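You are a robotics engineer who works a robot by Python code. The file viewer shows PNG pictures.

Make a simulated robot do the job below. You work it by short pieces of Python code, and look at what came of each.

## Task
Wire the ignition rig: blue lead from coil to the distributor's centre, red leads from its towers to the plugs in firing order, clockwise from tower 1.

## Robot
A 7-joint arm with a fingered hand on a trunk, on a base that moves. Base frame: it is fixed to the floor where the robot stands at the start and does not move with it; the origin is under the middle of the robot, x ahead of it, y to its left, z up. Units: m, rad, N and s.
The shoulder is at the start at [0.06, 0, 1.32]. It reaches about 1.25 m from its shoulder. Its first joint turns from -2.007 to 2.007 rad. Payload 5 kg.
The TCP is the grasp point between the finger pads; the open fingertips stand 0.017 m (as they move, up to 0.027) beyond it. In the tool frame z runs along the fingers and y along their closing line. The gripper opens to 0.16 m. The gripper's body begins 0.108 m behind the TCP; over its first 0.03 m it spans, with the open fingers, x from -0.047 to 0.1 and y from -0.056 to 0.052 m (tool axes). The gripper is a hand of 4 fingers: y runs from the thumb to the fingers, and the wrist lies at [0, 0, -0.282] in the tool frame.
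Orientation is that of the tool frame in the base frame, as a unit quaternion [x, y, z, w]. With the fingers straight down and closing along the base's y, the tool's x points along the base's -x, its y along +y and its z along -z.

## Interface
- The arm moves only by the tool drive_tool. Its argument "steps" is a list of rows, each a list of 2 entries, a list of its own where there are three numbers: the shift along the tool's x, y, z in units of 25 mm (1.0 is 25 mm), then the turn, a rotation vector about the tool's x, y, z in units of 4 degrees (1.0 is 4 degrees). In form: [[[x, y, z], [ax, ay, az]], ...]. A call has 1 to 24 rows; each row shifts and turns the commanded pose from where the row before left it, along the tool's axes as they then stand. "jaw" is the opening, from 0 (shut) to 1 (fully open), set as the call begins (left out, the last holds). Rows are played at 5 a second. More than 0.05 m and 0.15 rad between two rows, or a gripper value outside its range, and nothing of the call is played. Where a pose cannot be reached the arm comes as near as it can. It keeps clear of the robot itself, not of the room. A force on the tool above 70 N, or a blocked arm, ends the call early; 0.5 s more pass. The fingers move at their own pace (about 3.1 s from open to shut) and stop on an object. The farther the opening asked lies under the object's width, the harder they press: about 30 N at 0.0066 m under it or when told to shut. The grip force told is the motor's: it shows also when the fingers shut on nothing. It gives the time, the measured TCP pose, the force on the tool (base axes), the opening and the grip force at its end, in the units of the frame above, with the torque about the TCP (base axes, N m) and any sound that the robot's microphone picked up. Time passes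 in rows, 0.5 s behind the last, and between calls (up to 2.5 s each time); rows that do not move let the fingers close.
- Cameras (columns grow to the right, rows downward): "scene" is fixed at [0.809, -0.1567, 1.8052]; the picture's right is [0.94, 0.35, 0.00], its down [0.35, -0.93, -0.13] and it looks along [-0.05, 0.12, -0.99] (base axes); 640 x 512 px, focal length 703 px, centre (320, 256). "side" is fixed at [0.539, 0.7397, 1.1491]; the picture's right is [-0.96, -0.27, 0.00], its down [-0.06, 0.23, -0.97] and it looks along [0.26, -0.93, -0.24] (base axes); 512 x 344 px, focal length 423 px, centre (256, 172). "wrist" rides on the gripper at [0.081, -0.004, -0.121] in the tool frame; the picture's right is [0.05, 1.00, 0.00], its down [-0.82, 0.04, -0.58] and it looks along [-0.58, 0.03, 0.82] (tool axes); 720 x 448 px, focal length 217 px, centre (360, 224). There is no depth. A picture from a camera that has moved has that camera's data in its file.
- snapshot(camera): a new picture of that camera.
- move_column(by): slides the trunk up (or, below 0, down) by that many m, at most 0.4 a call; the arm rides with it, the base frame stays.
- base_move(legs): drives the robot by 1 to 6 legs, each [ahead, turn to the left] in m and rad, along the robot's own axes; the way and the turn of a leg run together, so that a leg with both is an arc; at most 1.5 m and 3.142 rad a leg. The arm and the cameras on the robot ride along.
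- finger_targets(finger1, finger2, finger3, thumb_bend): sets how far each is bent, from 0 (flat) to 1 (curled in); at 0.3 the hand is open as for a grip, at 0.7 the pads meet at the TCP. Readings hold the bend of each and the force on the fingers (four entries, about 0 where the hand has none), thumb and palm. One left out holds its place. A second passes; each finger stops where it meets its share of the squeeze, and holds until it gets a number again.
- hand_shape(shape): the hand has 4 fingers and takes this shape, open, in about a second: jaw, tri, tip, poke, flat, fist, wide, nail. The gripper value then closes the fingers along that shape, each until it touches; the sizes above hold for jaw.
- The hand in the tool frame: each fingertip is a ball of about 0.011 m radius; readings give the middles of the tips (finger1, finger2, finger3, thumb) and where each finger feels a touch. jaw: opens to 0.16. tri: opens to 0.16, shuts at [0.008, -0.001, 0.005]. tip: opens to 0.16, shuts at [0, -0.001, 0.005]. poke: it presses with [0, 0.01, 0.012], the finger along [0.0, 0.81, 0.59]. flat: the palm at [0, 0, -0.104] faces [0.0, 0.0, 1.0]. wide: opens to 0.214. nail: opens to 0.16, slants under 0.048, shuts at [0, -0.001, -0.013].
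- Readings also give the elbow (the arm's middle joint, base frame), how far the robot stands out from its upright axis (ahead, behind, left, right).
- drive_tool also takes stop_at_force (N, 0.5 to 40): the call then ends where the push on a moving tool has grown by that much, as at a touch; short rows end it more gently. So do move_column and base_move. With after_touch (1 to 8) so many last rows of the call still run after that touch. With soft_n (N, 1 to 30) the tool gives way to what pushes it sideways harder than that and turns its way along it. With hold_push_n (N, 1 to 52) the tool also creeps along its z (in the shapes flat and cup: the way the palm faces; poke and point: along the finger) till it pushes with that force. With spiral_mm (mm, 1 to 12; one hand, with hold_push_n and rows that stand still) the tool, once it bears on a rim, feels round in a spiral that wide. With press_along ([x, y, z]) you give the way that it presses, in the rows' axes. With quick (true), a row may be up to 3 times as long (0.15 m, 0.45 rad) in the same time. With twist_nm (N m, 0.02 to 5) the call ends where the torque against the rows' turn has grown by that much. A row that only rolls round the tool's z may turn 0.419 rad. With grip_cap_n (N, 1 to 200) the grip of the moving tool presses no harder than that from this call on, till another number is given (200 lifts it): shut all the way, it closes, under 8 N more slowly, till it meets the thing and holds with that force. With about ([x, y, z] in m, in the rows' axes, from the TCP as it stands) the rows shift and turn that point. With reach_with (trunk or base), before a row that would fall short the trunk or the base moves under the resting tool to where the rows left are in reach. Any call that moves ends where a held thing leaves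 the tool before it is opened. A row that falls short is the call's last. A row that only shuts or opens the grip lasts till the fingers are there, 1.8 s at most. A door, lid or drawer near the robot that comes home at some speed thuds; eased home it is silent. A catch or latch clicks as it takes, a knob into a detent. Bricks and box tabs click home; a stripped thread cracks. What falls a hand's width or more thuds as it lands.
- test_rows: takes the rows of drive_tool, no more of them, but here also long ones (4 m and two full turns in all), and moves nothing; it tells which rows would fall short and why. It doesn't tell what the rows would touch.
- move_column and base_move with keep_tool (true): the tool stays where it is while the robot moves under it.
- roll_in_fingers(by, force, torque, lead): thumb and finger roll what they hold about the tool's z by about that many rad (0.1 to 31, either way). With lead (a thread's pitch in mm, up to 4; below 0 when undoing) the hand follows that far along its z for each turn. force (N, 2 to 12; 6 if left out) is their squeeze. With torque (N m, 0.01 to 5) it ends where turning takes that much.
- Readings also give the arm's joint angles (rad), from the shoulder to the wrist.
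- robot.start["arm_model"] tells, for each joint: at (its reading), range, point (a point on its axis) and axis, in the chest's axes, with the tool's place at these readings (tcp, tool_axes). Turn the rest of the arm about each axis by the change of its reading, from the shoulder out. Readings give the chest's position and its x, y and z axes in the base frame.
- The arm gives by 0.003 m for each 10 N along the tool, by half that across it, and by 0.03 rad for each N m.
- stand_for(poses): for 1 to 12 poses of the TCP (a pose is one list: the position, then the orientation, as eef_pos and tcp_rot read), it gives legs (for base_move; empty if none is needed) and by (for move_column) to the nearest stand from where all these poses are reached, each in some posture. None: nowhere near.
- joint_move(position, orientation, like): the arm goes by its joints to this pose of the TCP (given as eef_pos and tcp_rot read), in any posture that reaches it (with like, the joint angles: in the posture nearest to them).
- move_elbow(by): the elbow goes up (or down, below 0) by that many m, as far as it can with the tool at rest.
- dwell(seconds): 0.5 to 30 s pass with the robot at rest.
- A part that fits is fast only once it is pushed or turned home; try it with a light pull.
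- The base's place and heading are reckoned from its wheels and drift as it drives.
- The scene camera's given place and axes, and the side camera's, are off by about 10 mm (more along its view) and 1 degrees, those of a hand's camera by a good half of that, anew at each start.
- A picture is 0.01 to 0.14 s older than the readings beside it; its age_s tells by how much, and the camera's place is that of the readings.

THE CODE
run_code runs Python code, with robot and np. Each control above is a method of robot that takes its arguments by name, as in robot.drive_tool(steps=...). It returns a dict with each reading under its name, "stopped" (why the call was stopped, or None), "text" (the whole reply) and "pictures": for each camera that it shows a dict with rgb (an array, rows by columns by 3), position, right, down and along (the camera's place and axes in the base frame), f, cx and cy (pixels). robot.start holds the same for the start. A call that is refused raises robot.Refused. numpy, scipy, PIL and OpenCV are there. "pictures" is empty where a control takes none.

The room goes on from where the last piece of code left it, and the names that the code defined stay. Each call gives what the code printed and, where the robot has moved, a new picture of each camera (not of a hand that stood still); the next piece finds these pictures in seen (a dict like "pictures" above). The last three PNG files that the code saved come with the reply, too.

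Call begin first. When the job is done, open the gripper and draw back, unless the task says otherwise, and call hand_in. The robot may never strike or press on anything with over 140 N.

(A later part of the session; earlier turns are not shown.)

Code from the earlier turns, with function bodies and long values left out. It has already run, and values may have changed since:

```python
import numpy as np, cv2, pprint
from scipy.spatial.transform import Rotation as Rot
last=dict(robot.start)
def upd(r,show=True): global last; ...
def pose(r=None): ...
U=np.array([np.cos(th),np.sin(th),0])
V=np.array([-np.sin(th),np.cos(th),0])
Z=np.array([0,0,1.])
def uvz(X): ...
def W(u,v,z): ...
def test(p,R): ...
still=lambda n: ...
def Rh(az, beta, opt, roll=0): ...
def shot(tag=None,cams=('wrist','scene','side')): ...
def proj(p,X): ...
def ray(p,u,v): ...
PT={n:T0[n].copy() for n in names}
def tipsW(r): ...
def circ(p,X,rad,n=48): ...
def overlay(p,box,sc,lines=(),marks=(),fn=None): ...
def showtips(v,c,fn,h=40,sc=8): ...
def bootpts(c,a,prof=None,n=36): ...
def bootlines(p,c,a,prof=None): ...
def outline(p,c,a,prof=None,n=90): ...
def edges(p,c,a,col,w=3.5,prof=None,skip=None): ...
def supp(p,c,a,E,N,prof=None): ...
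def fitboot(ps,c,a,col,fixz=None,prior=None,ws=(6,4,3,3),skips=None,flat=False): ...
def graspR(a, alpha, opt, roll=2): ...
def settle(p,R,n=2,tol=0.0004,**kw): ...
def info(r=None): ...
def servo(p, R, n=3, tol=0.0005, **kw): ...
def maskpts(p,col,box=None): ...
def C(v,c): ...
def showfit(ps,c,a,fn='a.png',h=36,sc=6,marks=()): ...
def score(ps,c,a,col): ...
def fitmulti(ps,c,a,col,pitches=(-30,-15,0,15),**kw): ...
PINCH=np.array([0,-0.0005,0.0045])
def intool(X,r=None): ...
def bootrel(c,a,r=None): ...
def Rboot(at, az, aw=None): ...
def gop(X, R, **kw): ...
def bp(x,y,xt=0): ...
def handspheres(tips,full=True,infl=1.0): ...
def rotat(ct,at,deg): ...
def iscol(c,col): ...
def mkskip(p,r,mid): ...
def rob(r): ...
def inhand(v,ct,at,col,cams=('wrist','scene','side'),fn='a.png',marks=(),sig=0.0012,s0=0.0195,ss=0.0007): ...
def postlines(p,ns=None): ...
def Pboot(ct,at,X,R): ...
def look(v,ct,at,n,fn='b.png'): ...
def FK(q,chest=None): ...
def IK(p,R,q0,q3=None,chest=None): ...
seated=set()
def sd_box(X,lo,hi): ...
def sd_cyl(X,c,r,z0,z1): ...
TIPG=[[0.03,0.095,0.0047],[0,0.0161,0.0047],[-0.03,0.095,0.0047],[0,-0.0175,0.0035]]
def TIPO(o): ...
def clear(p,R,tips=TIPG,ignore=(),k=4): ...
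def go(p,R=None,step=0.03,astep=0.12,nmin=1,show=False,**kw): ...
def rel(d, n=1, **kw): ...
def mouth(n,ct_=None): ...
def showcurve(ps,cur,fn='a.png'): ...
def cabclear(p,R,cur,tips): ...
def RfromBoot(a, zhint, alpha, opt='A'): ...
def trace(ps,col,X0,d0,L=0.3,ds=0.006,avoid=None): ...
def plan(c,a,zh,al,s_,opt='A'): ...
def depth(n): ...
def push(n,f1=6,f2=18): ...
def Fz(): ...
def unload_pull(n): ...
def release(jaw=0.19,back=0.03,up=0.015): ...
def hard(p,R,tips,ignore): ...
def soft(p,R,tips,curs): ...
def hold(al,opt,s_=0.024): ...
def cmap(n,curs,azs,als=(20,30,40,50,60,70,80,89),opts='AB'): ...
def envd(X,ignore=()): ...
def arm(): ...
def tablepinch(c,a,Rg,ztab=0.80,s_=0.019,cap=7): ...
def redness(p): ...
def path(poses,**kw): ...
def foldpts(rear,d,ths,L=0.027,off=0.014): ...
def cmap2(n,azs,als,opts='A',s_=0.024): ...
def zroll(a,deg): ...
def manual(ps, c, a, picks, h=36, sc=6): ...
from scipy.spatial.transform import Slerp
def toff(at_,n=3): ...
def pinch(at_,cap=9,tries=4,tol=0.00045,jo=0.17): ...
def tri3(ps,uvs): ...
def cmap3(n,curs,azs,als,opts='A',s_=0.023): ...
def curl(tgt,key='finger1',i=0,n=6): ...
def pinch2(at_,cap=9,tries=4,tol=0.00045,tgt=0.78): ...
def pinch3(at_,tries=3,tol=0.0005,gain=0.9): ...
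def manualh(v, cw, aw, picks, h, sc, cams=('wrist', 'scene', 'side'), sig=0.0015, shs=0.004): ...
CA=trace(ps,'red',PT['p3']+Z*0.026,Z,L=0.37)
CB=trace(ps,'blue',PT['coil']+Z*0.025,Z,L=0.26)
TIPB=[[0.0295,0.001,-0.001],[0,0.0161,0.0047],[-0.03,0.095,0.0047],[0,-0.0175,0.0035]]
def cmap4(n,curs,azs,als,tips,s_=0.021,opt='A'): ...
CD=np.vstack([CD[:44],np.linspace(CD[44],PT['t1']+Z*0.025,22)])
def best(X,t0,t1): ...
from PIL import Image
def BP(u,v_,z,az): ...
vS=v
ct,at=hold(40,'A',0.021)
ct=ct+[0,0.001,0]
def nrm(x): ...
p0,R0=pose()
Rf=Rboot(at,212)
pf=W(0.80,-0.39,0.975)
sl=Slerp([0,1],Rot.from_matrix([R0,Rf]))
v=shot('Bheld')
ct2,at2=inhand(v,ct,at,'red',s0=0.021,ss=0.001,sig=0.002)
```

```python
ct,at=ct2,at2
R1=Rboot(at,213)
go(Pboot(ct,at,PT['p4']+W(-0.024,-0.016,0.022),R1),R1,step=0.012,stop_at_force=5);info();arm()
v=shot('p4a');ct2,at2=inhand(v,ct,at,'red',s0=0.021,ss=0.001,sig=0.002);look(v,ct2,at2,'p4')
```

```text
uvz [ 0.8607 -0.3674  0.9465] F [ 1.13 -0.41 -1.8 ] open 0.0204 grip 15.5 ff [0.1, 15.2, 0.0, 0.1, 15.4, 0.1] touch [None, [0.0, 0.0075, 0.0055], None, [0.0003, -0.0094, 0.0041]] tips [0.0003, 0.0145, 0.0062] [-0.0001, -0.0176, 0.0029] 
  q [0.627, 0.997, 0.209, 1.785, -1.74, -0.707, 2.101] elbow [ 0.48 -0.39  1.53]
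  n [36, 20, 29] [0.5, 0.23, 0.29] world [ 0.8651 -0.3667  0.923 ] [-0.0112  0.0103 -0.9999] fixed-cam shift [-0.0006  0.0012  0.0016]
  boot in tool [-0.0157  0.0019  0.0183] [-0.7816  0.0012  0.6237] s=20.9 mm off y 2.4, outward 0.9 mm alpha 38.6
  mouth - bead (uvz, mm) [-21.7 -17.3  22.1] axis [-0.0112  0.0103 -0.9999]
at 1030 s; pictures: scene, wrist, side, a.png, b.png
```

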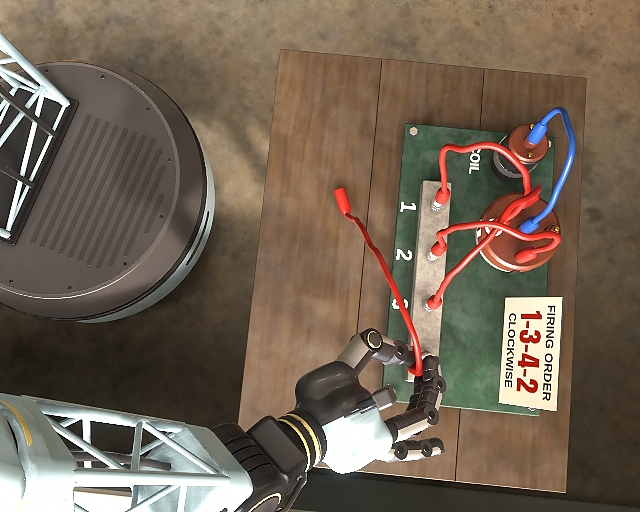

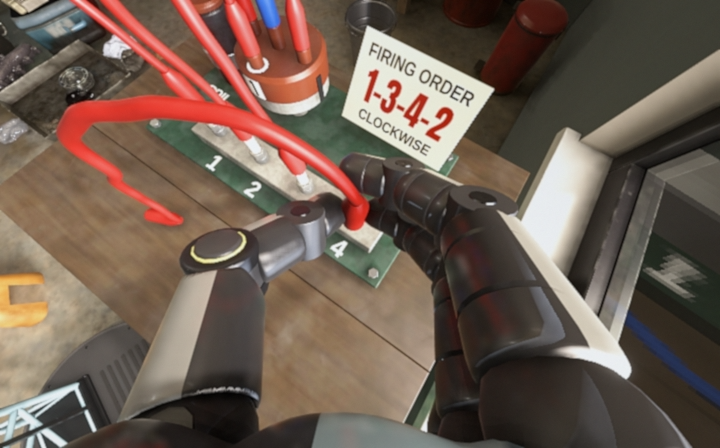

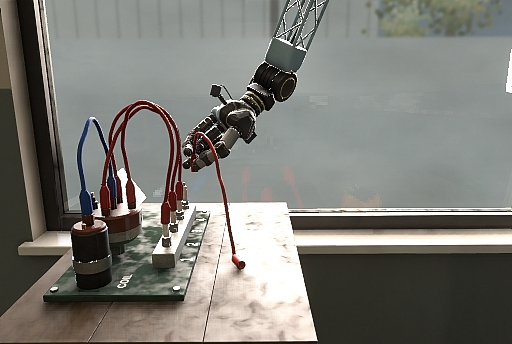

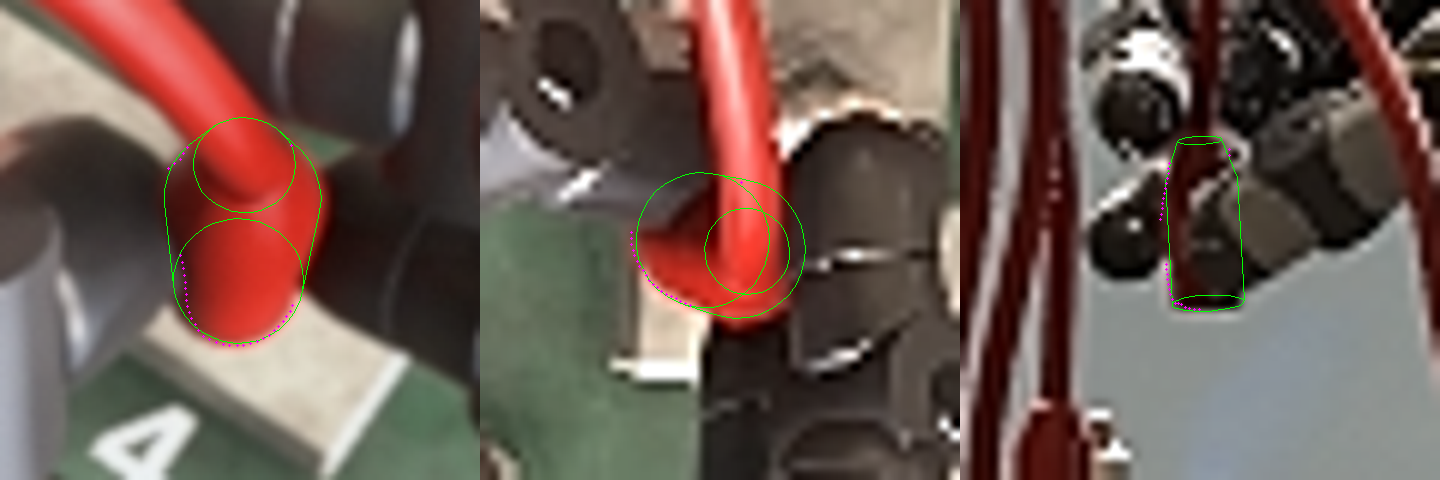

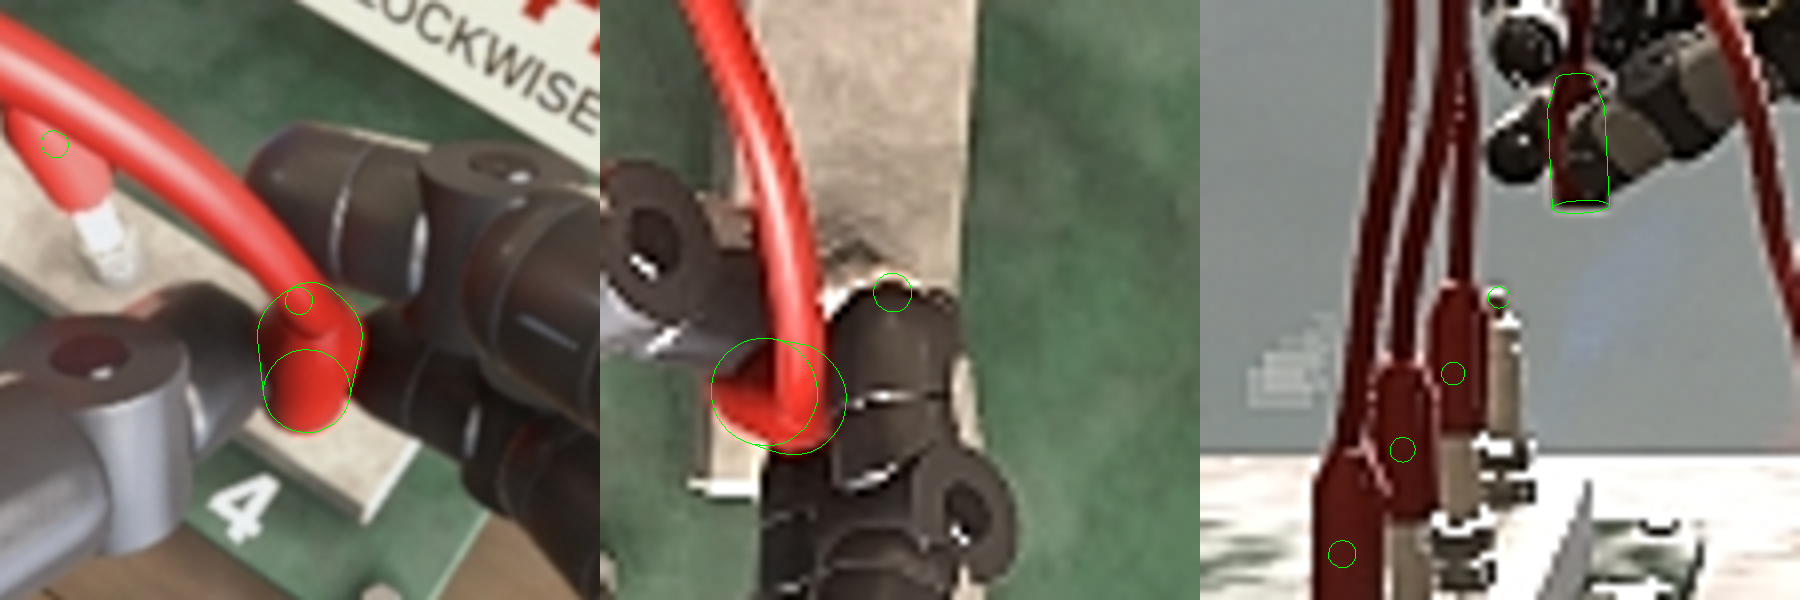

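```python
ct,at=ct2,at2
rel(W(0.0217,0.0175,0),3,stop_at_force=4);rel(W(0,0,-0.010),3,stop_at_force=3);info()
v=shot('p4b');ct2,at2=inhand(v,ct,at,'red',s0=0.021,ss=0.001,sig=0.002);look(v,ct2,at2,'p4')
```

```text
uvz [ 0.8827 -0.3497  0.9363] F [ 0.61  0.35 -0.3 ] open 0.0203 grip 15.2 ff [0.0, 15.3, 0.1, 0.0, 15.3, 0.0] touch [None, [0.0002, 0.008, 0.0055], None, [0.0004, -0.0096, 0.0044]] tips [0.0003, 0.0145, 0.0062] [-0.0001, -0.0176, 0.0029] 
  n [34, 7, 24] [0.75, 0.09, 0.45] world [ 0.8885 -0.3499  0.913 ] [-0.0055 -0.0043 -1.    ] fixed-cam shift [ 0.0016 -0.0016  0.0011]
  boot in tool [-0.0153  0.0037  0.0186] [-0.7853  0.0172  0.6189] s=20.8 mm off y 3.9, outward 1.6 mm alpha 38.2
  mouth - bead (uvz, mm) [ 1.7 -0.5 12.2] axis [-0.0055 -0.0043 -1.    ]
at 1036 s; pictures: scene, wrist, side, a.png, b.png
```

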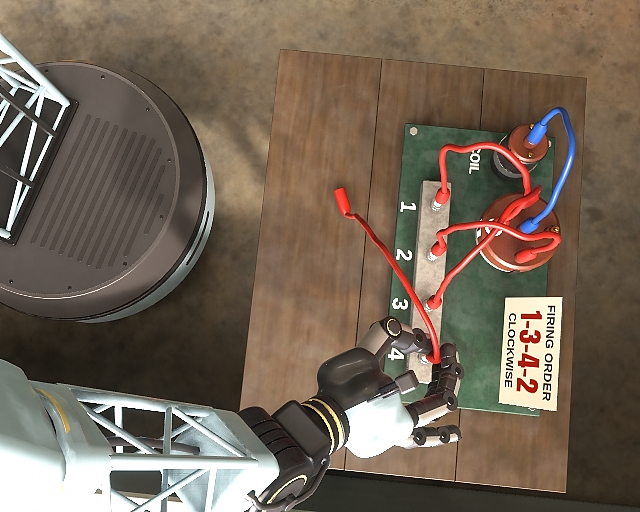

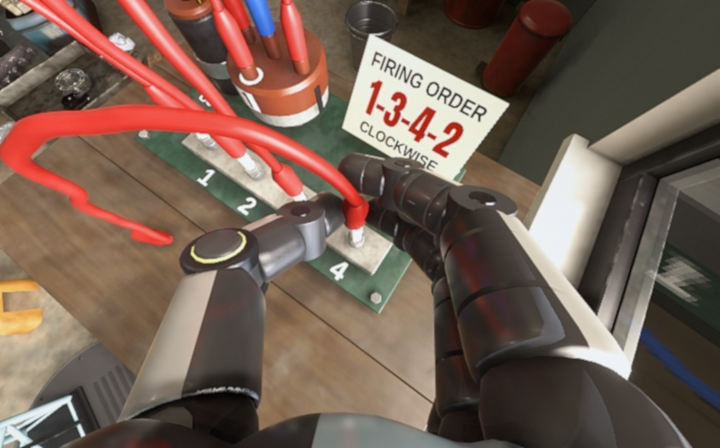

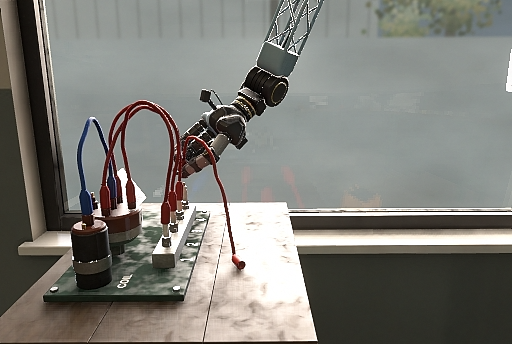

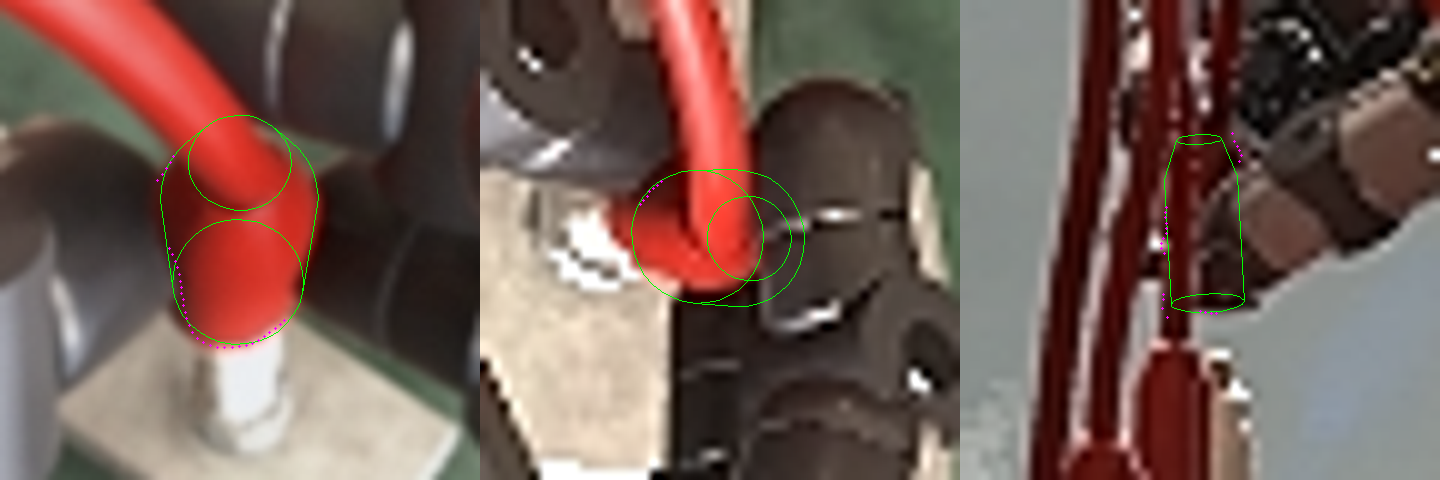

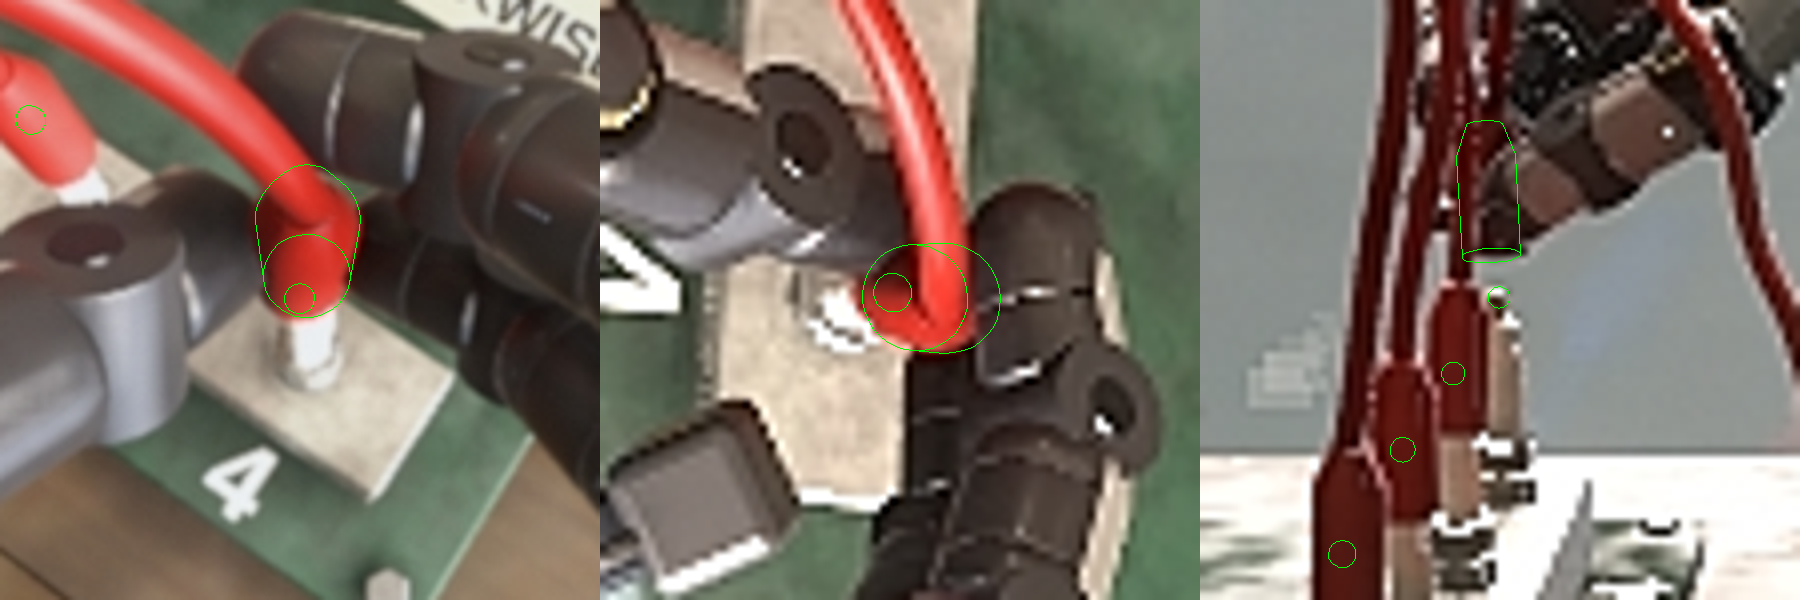

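```python
ct,at=ct2,at2
rel(W(0.0,-0.0005,-0.004),2);mouth('p4')
ok=push('p4');print(ok)
```

```text
mouth - bead [ 0.4 -1.6  8.1]
  uvz [ 0.8826 -0.3509  0.9126] F [ 0.68 -3.19  2.7 ] open 0.0199 grip 17.1 ff [0.1, 17.9, 0.1, 0.1, 16.0, 0.0] touch [None, [-0.0007, 0.0076, 0.0063], None, [0.0006, -0.008, 0.0024]] tips [0.0003, 0.0145, 0.0062] [-0.0001, -0.0176, 0.0029] stopped in row 14: the force on the tool changed by as much as was asked; the commanded pose now lies on the row's line, as far along as the tool got
  mouth - bead [  1.8  -1.8 -11.8]
  >> heard snap
  uvz [ 0.8832 -0.3509  0.9073] F [-0.33 -1.57  8.7 ] open 0.0198 grip 17.8 ff [0.1, 18.3, 0.0, 0.1, 17.6, 0.0] touch [None, [0.0001, 0.0075, 0.0051], None, [0.001, -0.0077, 0.0029]] tips [0.0003, 0.0145, 0.0062] [-0.0001, -0.0176, 0.0029] 
   heard snap
  mouth - bead [  2.5  -1.7 -17.1]
True
at 1046 s; pictures: scene, wrist, side
```

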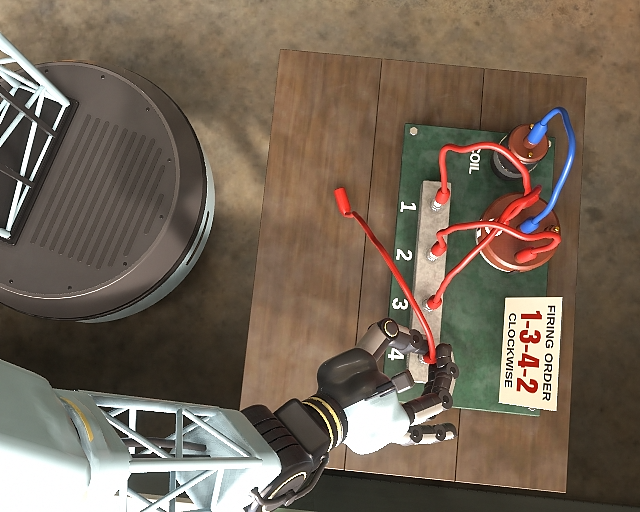

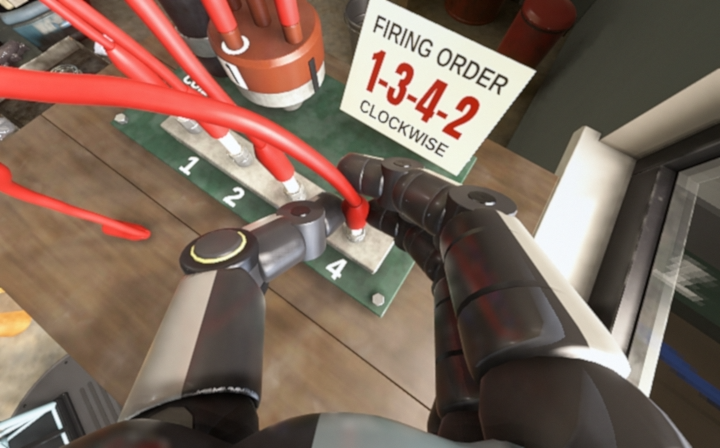

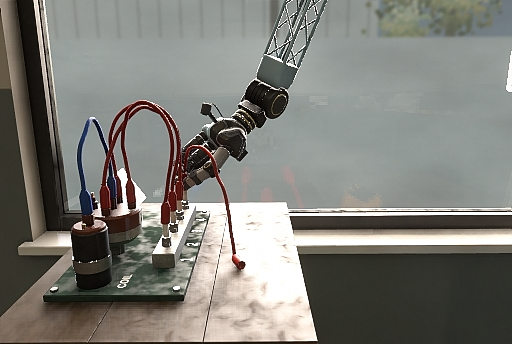

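```python
ok=unload_pull('p4')
if ok:
    seated.add('p4')
    upd(robot.finger_targets(finger2=0.63,thumb_bend=0.63,finger1=0.63),False);info();print(last['bend'],last['fingertips'])
    upd(robot.finger_targets(finger2=0.62,thumb_bend=0.62,finger1=0.60),False);info();print(last['bend'],last['fingertips'])
```

```text
uvz [ 0.8832 -0.3509  0.9076] F [ 0.64 -2.14  0.9 ] open 0.0198 grip 17.6 ff [0.0, 18.3, 0.0, 0.0, 16.5, 0.0] touch [None, [-0.0007, 0.0084, 0.0063], None, [0.001, -0.0079, 0.0033]] tips [-0.0003, 0.015, 0.0065] [-0.0001, -0.0176, 0.0029] 
  uvz [ 0.8815 -0.3507  0.9072] F [-0.18 -1.34 -1.69] open 0.0199 grip 17.1 ff [0.0, 17.4, 0.0, 0.1, 17.0, 0.0] touch [None, [-0.0004, 0.0087, 0.0056], None, [0.0013, -0.0082, 0.0029]] tips [0.0005, 0.0153, 0.0063] [-0.0001, -0.0176, 0.0029] 
  uvz [ 0.8815 -0.3506  0.9074] F [ 0.36 -1.87 -4.67] open 0.0199 grip 16.4 ff [0.0, 17.4, 0.0, 0.0, 15.8, 0.1] touch [None, [0.0003, 0.0075, 0.0055], None, [0.0009, -0.0077, 0.0031]] tips [0.0002, 0.0161, 0.0059] [-0.0001, -0.0176, 0.0029] 
  mouth - bead [  0.7  -1.5 -17. ]
  holds a pull: True
  uvz [ 0.8817 -0.3513  0.9062] F [-0.14 -0.99 -0.48] open 0.0438 grip 0.0 ff [0.0, 0.1, 0.1, 0.0, 0.0, 0.1] touch None tips [-0.0009, 0.0249, 0.0059] [0.0002, -0.0262, 0.0049] 
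[0.63, 0.63, 0.26, 0.63] [[0.0297, 0.0239, 0.0061], [-0.0009, 0.0249, 0.0059], [-0.0296, 0.0947, 0.0052], [0.0002, -0.0262, 0.0049]]
  uvz [ 0.8815 -0.3514  0.9062] F [ 0.13 -0.02  0.01] open 0.0512 grip 0.0 ff [0.0, 0.0, 0.1, 0.0, 0.1, 0.0] touch None tips [-0.0005, 0.0271, 0.0068] [-0.0002, -0.0293, 0.0033] 
[0.6, 0.62, 0.26, 0.62] [[0.0302, 0.0311, 0.0062], [-0.0005, 0.0271, 0.0068], [-0.0296, 0.0947, 0.0052], [-0.0002, -0.0293, 0.0033]]
at 1052 s; pictures: scene, wrist, side
```

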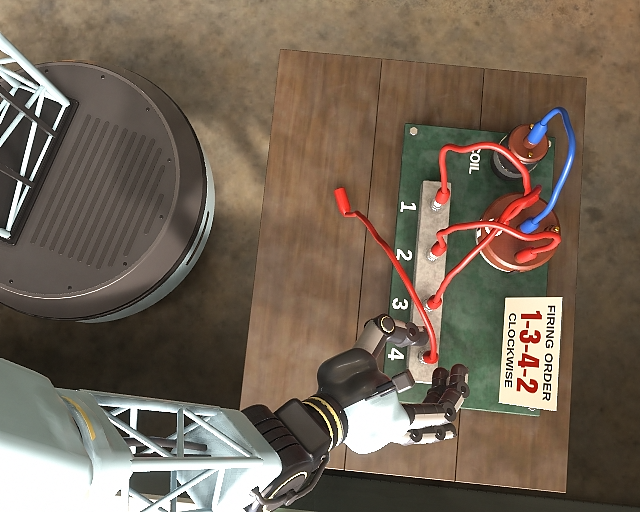

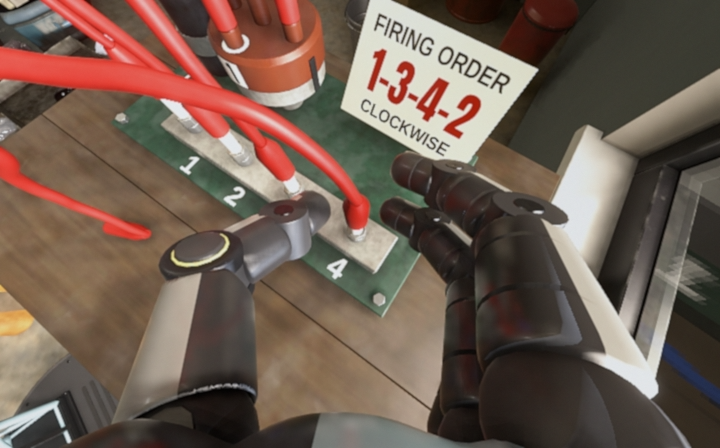

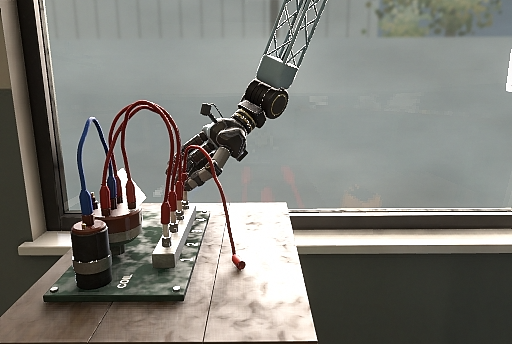

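```python
p0,R0=pose();h=np.cos(np.radians(213))*U+np.sin(np.radians(213))*V
path([(p0+h*0.035+Z*0.005,R0),(p0+h*0.07+Z*0.03,R0)],step=0.008,stop_at_force=4);info();arm()
go(W(0.76,-0.39,0.96),Rh(195,48,'up'),step=0.015,jaw=0.18);arm()
go(W(0.69,-0.33,0.96),Rh(180,45,'up'),step=0.015);arm()
v=shot('Bfree')
```

```text
uvz [ 0.8216 -0.3884  0.9358] F [-0.8   0.11  0.6 ] open 0.0513 grip 0.0 ff [0.0, 0.0, 0.0, 0.0, 0.0, 0.0] touch None tips [-0.0005, 0.0271, 0.0068] [-0.0002, -0.0293, 0.0033] 
  q [0.681, 1.005, 0.19, 1.813, -1.759, -0.738, 2.053] elbow [ 0.46 -0.41  1.53]
  q [0.749, 0.871, 0.227, 2.098, -1.271, -0.611, 1.738] elbow [ 0.42 -0.4   1.59]
  q [0.62, 0.784, 0.143, 2.405, -0.675, -0.752, 1.422] elbow [ 0.44 -0.35  1.62]
at 1059 s; pictures: scene, wrist, side
```

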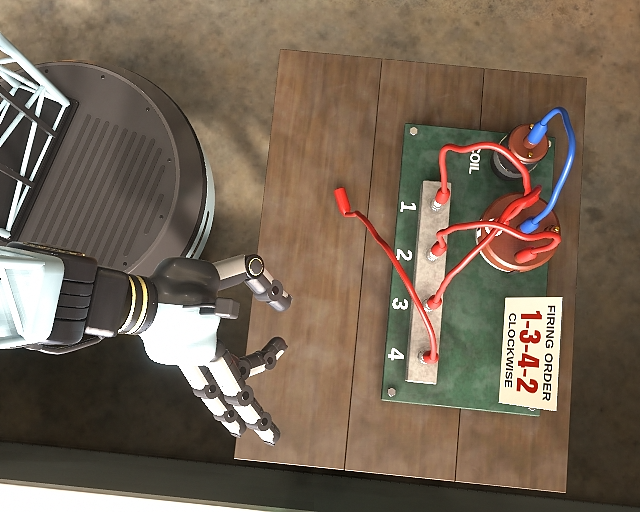

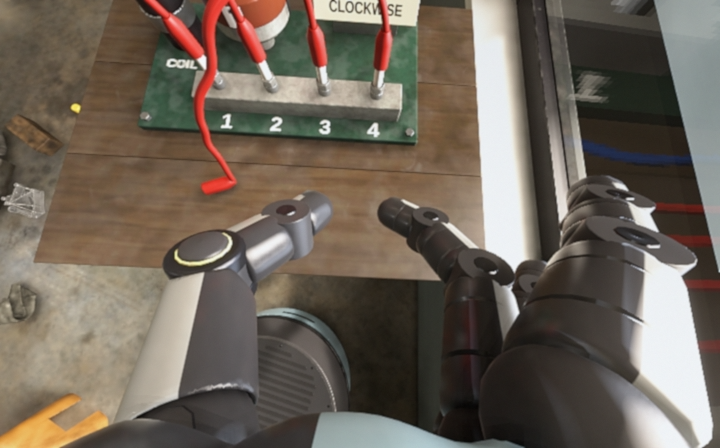

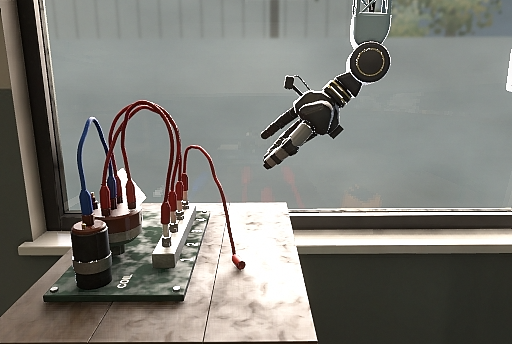

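```python
ps=[C(v,k) for k in ('wrist','scene','side')]
Xr=tri3(ps,[(234,182),(347,215),(235,256)]);print(uvz(Xr))
X2=tri3(ps,[(207,140),(366,221),(229,222)]);print(uvz(X2))
curB=trace(ps,'red',Xr,X2-Xr,L=0.22)
for i in range(0,len(curB),3):print(i,uvz(curB[i]))
showcurve(ps,[curB],'a.png')
ps2=[C(v,'scene'),C(v,'side'),C(vS,'wrist')]
CC=trace(ps2,'red',PT['tS']+Z*0.026,nrm(W(0.2,0.2,1)),L=0.37)
for i in range(0,len(CC),5):print(i,uvz(CC[i]))
showcurve(ps2,[CC,CA,CB],'b.png')
```

```text
tri res mm [ 0.  -2.4 -2.4  0.3  0.4  0.9]
[ 0.7625 -0.1612  0.8082]
  tri res mm [ 6.   0.9 -7.5 -9.6 -8.1 -4.3]
[ 0.7815 -0.1712  0.8781]
0 [ 0.7625 -0.1612  0.8082]
3 [ 0.7658 -0.1636  0.8257]
6 [ 0.7696 -0.167   0.843 ]
9 [ 0.7738 -0.1702  0.8602]
12 [ 0.776  -0.1737  0.8777]
15 [ 0.7789 -0.1766  0.8952]
18 [ 0.7829 -0.1813  0.912 ]
21 [ 0.7878 -0.1901  0.9269]
24 [ 0.7947 -0.2008  0.9397]
27 [ 0.8025 -0.2113  0.9519]
30 [ 0.8074 -0.2216  0.9657]
33 [ 0.8138 -0.2328  0.9783]
36 [ 0.8214 -0.2471  0.9844]
0 [ 0.9913 -0.211   0.9538]
5 [ 0.9952 -0.2105  0.9835]
10 [ 0.9958 -0.2101  1.0134]
15 [ 0.9926 -0.2113  1.0431]
20 [ 0.9776 -0.2116  1.0688]
25 [ 0.9537 -0.2168  1.0856]
30 [ 0.9248 -0.2192  1.0859]
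35 [ 0.9028 -0.2308  1.0696]
40 [ 0.8882 -0.249   1.051 ]
45 [ 0.8796 -0.2622  1.0258]
50 [ 0.879  -0.2703  0.997 ]
55 [ 0.8798 -0.2759  0.9676]
60 [ 0.8816 -0.2794  0.9379]
at 1059 s; pictures: a.png, b.png
```

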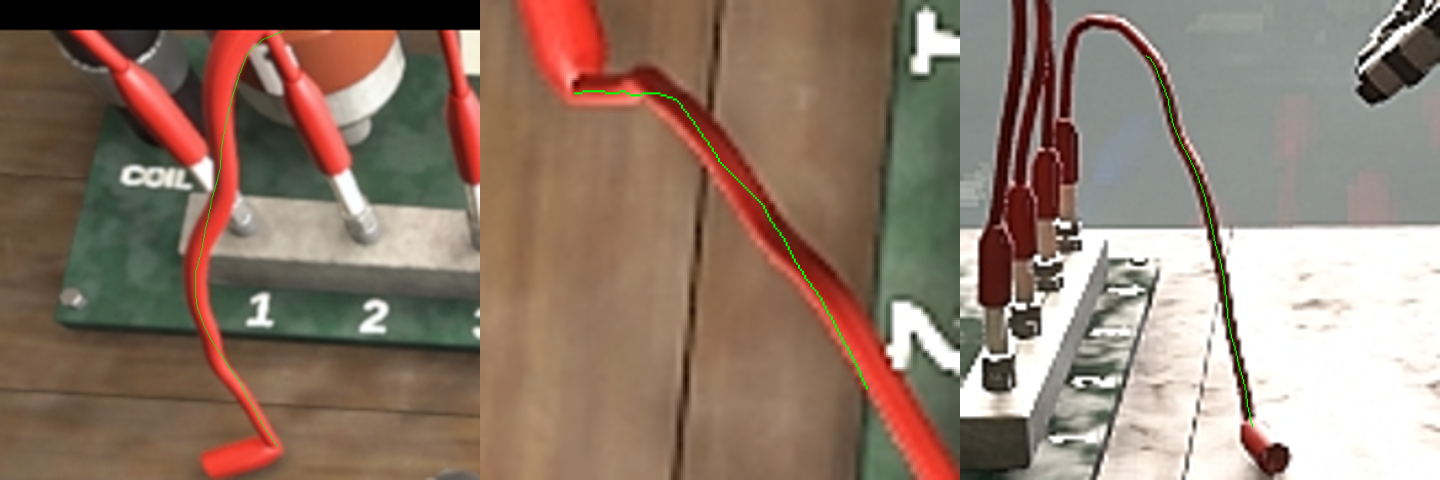

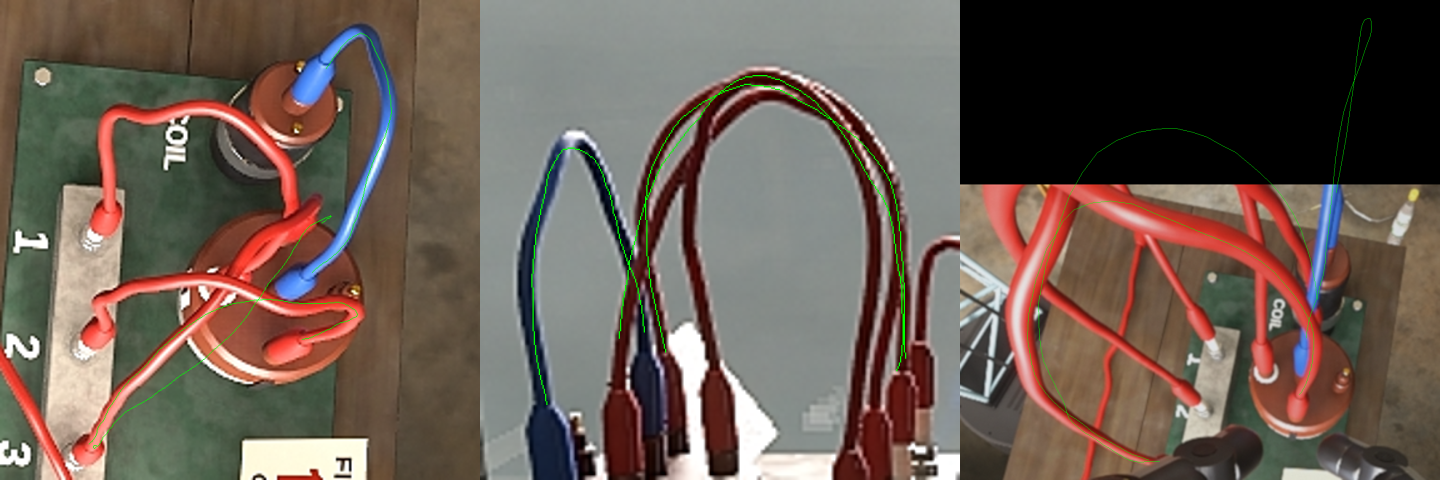

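```python
CC=CC[:29]
cmap3('tE',[CB,CA,CD,CC],range(325,361,5),(45,50,55,60,65),'A')
Xc=curB[9];dc=nrm(curB[6]-curB[12]);print(uvz(Xc),uvz(dc))
Rc=RfromBoot(dc,U,22,'A');pc=Xc-Rc@PINCH;pre=pc-Rc[:,2]*0.04
print(clear(pc,Rc,TIPO(0.024)),'|',uvz(Rc[:,2]),uvz(Rc[:,1]),soft(pc,Rc,TIPO(0.024),[curB[16:]]))
r=robot.move_column(by=0.12,keep_tool=True);upd(r,False);print(last['chest position']);arm()
print(test(pre,Rc))
go(pre-Rc[:,2]*0.03+Z*0.015,Rc,step=0.02,jaw=0.15);go(pre,Rc,step=0.01);info();arm()
v=shot('preB')
out=[]
for k,h,sc in(('wrist',80,3),('scene',40,6),('side',40,6)):
    p=C(v,k);y=np.round(proj(p,Xc));out.append(overlay(p,(y[0]-h,y[1]-h,y[0]+h,y[1]+h),sc,[proj(p,curB)],[proj(p,Xc)]))
Image.fromarray(np.hstack(out)).save('a.png')
```

```text
tE A    alpha (45, 50, 55, 60, 65)
 325    3 tS    13 |   3 tS    11 |   2 tS    10 |   1 tS     7 |   0 tS     5 |
 330    6 tS    16 |   5 tS    14 |   5 tS    13 |   4 tS    11 |   3 tS     9 |
 335    9 tS    19 |   8 tS    17 |   7 tS    16 |   6 tS    14 |   5 tS    12 |
 340   11 tS    21 |  10 tS    20 |  10 tS    19 |   9 tS    17 |   8 tS    15 |
 345   13 tS    24 |  12 tS    23 |  12 tS    22 |  12 tS    20 |  11 tS    19 |
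 350   14 tS    25 |  14 tS    24 |  14 tS    24 |  13 coil  23 |  12 coil  21 |
 355   11 coil  19 |  10 coil  18 |   8 coil  18 |   7 coil  18 |   6 coil  18 |
 360    6 coil  14 |   5 coil  14 |   4 coil  15 |   4 coil  15 |   2 coil  14 |
[ 0.7738 -0.1702  0.8602] [-0.1788  0.1843 -0.9665]
table 12 board 66 block 81 p1 93 | [ 0.8453  0.1001 -0.5249] [-0.     -0.9823 -0.1873] (np.float64(0.03282709803808025), False)
[0.1411, -0.0007, 1.4139]
  q [0.578, 1.066, 0.093, 2.285, -0.618, -0.894, 1.309] elbow [ 0.5  -0.39  1.62]
every row is in reach
fingertips at the last pose, as now bent (base frame): [[0.794, -0.098, 0.894], [0.769, 0.003, 0.876], [0.761, -0.098, 0.844], [0.754, 0.051, 0.887]]
  uvz [ 0.7375 -0.1757  0.8842] F [0.66 0.13 0.2 ] open 0.0223 grip 0.0 ff [0.0, 0.1, 0.0, 0.0, 0.1, 0.0] touch None tips [0.0002, 0.0222, 0.0057] [-0.0003, -0.0249, 0.0047] 
  q [0.518, 1.424, 0.25, 2.201, -0.562, -1.23, 1.25] elbow [ 0.55 -0.4   1.44]
at 1065 s; pictures: scene, wrist, side, a.png
```

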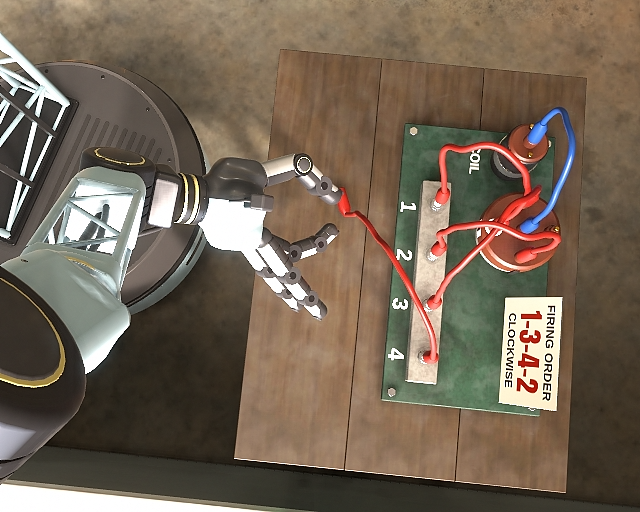

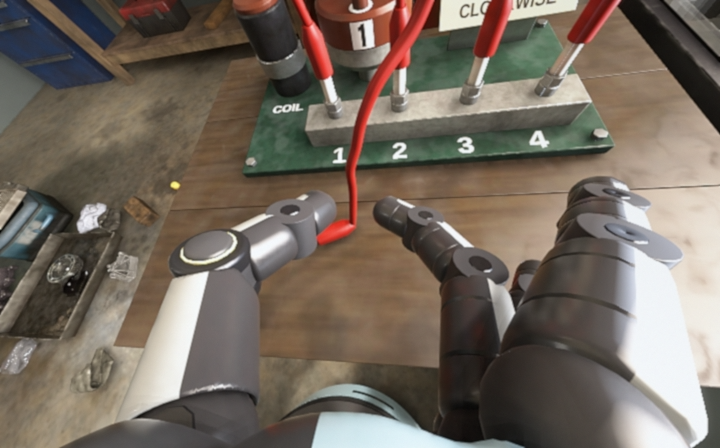

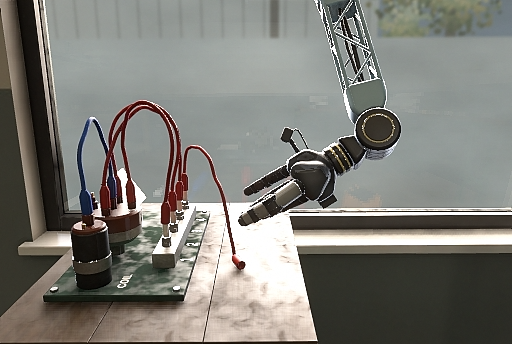

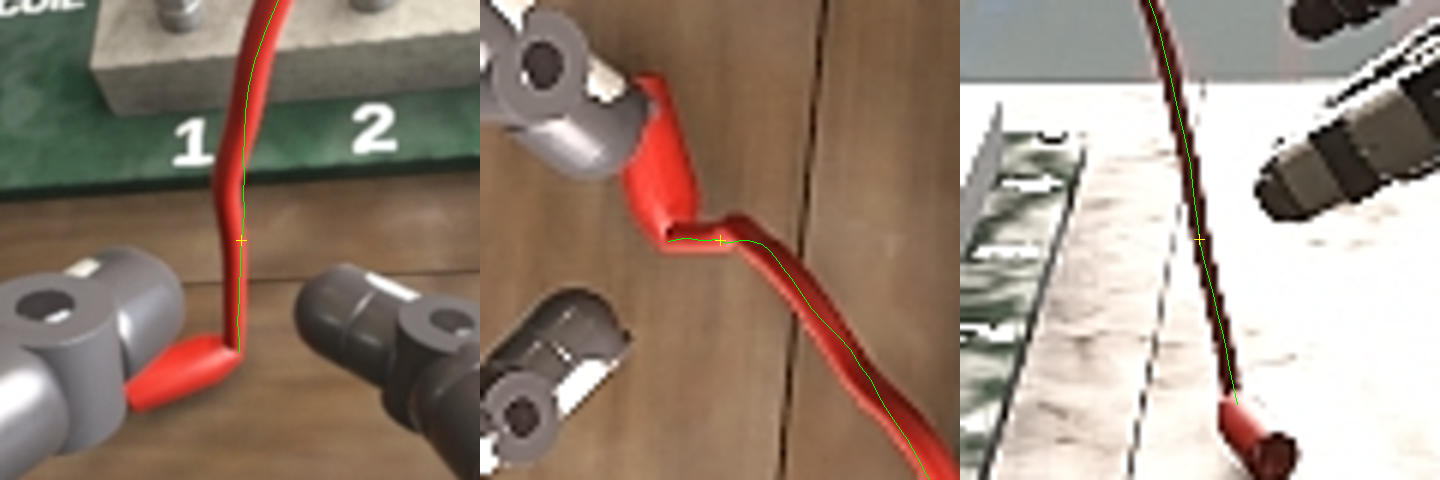

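```python
upd(robot.move_elbow(by=0.05),False);arm()
Xc2=curB[10]+W(0.0,0.0016,0);pc=Xc2-Rc@PINCH;print(clear(pc,Rc,TIPG),'|',clear(pc,Rc,TIPO(0.024)))
go(pc,Rc,step=0.008,stop_at_force=5);servo(pc,Rc,n=2);info()
upd(robot.drive_tool(steps=still(5),jaw=0.0,grip_cap_n=6),False);info()
p0,R0=pose()
go(p0+W(-0.004,0,0.03),R0,step=0.008,stop_at_force=4);go(p0+W(-0.025,-0.015,0.06),R0,step=0.01,stop_at_force=4);info();arm()
```

```text
q [0.302, 1.388, 0.082, 2.199, -0.531, -1.344, 1.457] elbow [ 0.61 -0.32  1.46]
table 13 board 66 block 69 p3 79 | table 18 board 69 block 80 p1 92
  uvz [ 0.7713 -0.1718  0.8682] F [-0.03 -0.1  -0.1 ] open 0.0223 grip 0.1 ff [0.0, 0.1, 0.0, 0.0, 0.1, 0.0] touch None tips [0.0002, 0.0222, 0.0057] [-0.0003, -0.0249, 0.0047] 
  uvz [ 0.7712 -0.1719  0.8682] F [ 0.08 -0.22  0.07] open 0.0 grip 5.7 ff [0.0, 0.0, 0.1, 0.0, 0.0, 0.0] touch None tips [-0.0014, 0.0121, 0.0068] [0.0, -0.0144, 0.007] 
  uvz [ 0.747  -0.1865  0.9299] F [-0.35 -0.53  0.5 ] open 0.0 grip 6.0 ff [0.0, 0.0, 0.0, 0.1, 0.0, 0.0] touch None tips [-0.0014, 0.0121, 0.0068] [0.0, -0.0144, 0.007] 
  q [0.319, 1.279, 0.089, 2.258, -0.532, -1.3, 1.468] elbow [ 0.61 -0.32  1.52]
at 1076 s; pictures: scene, wrist, side
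```

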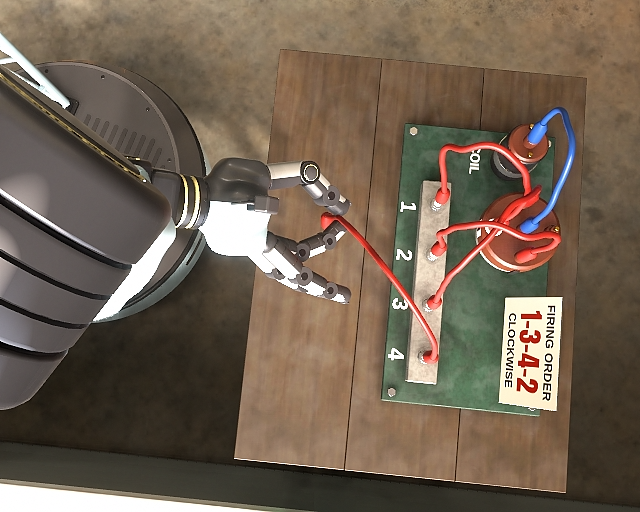

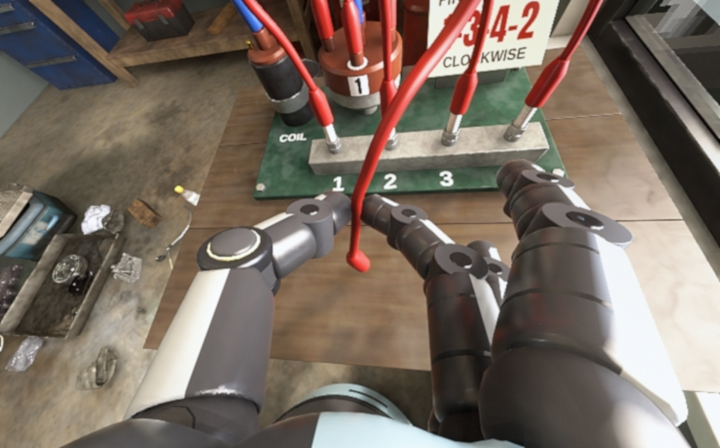

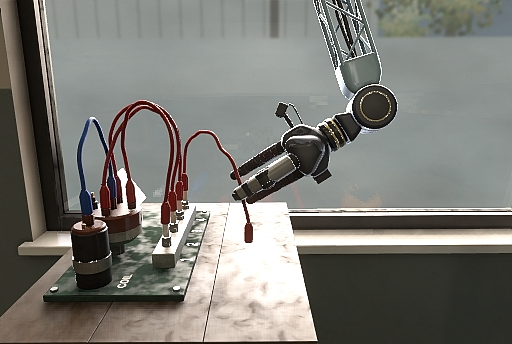

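```python
Rw=Rh(176,40,'up');Rm=Slerp([0,1],Rot.from_matrix([Rc,Rw]))(0.6).as_matrix()
print(test(W(0.612,-0.335,0.82),Rw))
path([(W(0.68,-0.26,0.935),Rm)],step=0.012,stop_at_force=3);info();arm()
path([(W(0.625,-0.325,0.905),Rw)],step=0.012,stop_at_force=3);info();arm()
```

```text
every row is in reach
fingertips at the last pose, as now bent (base frame): [[0.721, -0.25, 0.835], [0.684, -0.172, 0.814], [0.676, -0.259, 0.797], [0.679, -0.147, 0.815]]
  uvz [ 0.6796 -0.2586  0.9327] F [-0.46  0.96 -0.4 ] open 0.0 grip 6.5 ff [0.0, 0.0, 0.0, 0.1, 0.0, 0.0] touch None tips [-0.0014, 0.0121, 0.0068] [0.0, -0.0144, 0.007] 
  q [0.342, 1.166, -0.03, 2.342, -0.525, -1.138, 1.471] elbow [ 0.58 -0.32  1.57]
  uvz [ 0.6246 -0.3277  0.9072] F [ 0.42  0.4  -0.3 ] open 0.0 grip 6.0 ff [0.0, 0.0, 0.1, 0.0, 0.1, 0.1] touch None tips [-0.0014, 0.0121, 0.0068] [0.0, -0.0144, 0.007] 
  q [0.375, 1.18, -0.145, 2.314, -0.579, -1.063, 1.452] elbow [ 0.57 -0.34  1.57]
at 1088 s; pictures: scene, wrist, side
```

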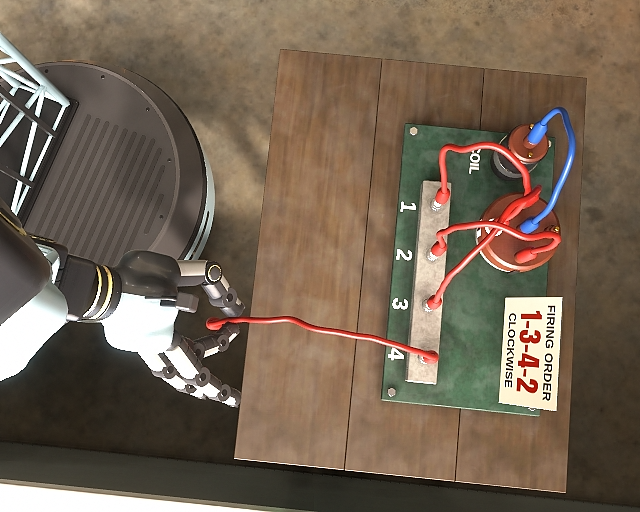

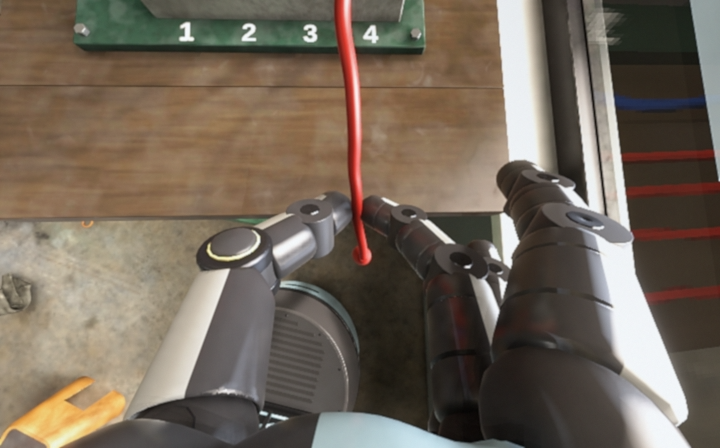

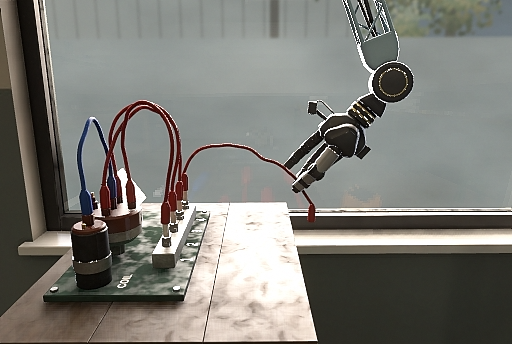

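```python
path([(W(0.616,-0.335,0.86),Rw),(W(0.616,-0.337,0.835),Rw),(W(0.618,-0.337,0.820),Rw)],step=0.008,stop_at_force=2.5);info();arm()
upd(robot.drive_tool(steps=still(5),jaw=0.22),False);info()
p0,R0=pose();go(p0-R0[:,2]*0.035+W(-0.02,0,0),R0,step=0.008,stop_at_force=4);info();arm()
upd(robot.dwell(seconds=2),False)
vA=shot('Bdangle')
```

```text
uvz [ 0.6195 -0.3353  0.82  ] F [1.07 0.12 0.5 ] open 0.0 grip 5.5 ff [0.0, 0.1, 0.1, 0.1, 0.0, 0.0] touch None tips [-0.0014, 0.0121, 0.0068] [0.0, -0.0144, 0.007] 
  q [0.403, 1.374, -0.133, 2.164, -0.562, -1.098, 1.421] elbow [ 0.58 -0.37  1.47]
  uvz [ 0.6193 -0.3354  0.8203] F [ 0.14 -0.15  0.13] open 0.035 grip 0.0 ff [0.0, 0.0, 0.0, 0.0, 0.0, 0.1] touch None tips [-0.0001, 0.0281, 0.0057] [0.0002, -0.0299, 0.0041] 
  uvz [ 0.5766 -0.3344  0.847 ] F [ 0.79 -0.53  0.  ] open 0.035 grip 0.0 ff [0.0, 0.1, 0.0, 0.0, 0.0, 0.0] touch None tips [-0.0001, 0.0281, 0.0057] [0.0002, -0.0299, 0.0041] 
  q [0.438, 1.333, -0.173, 2.269, -0.609, -1.166, 1.391] elbow [ 0.57 -0.38  1.49]
at 1101 s; pictures: scene, wrist, side
```

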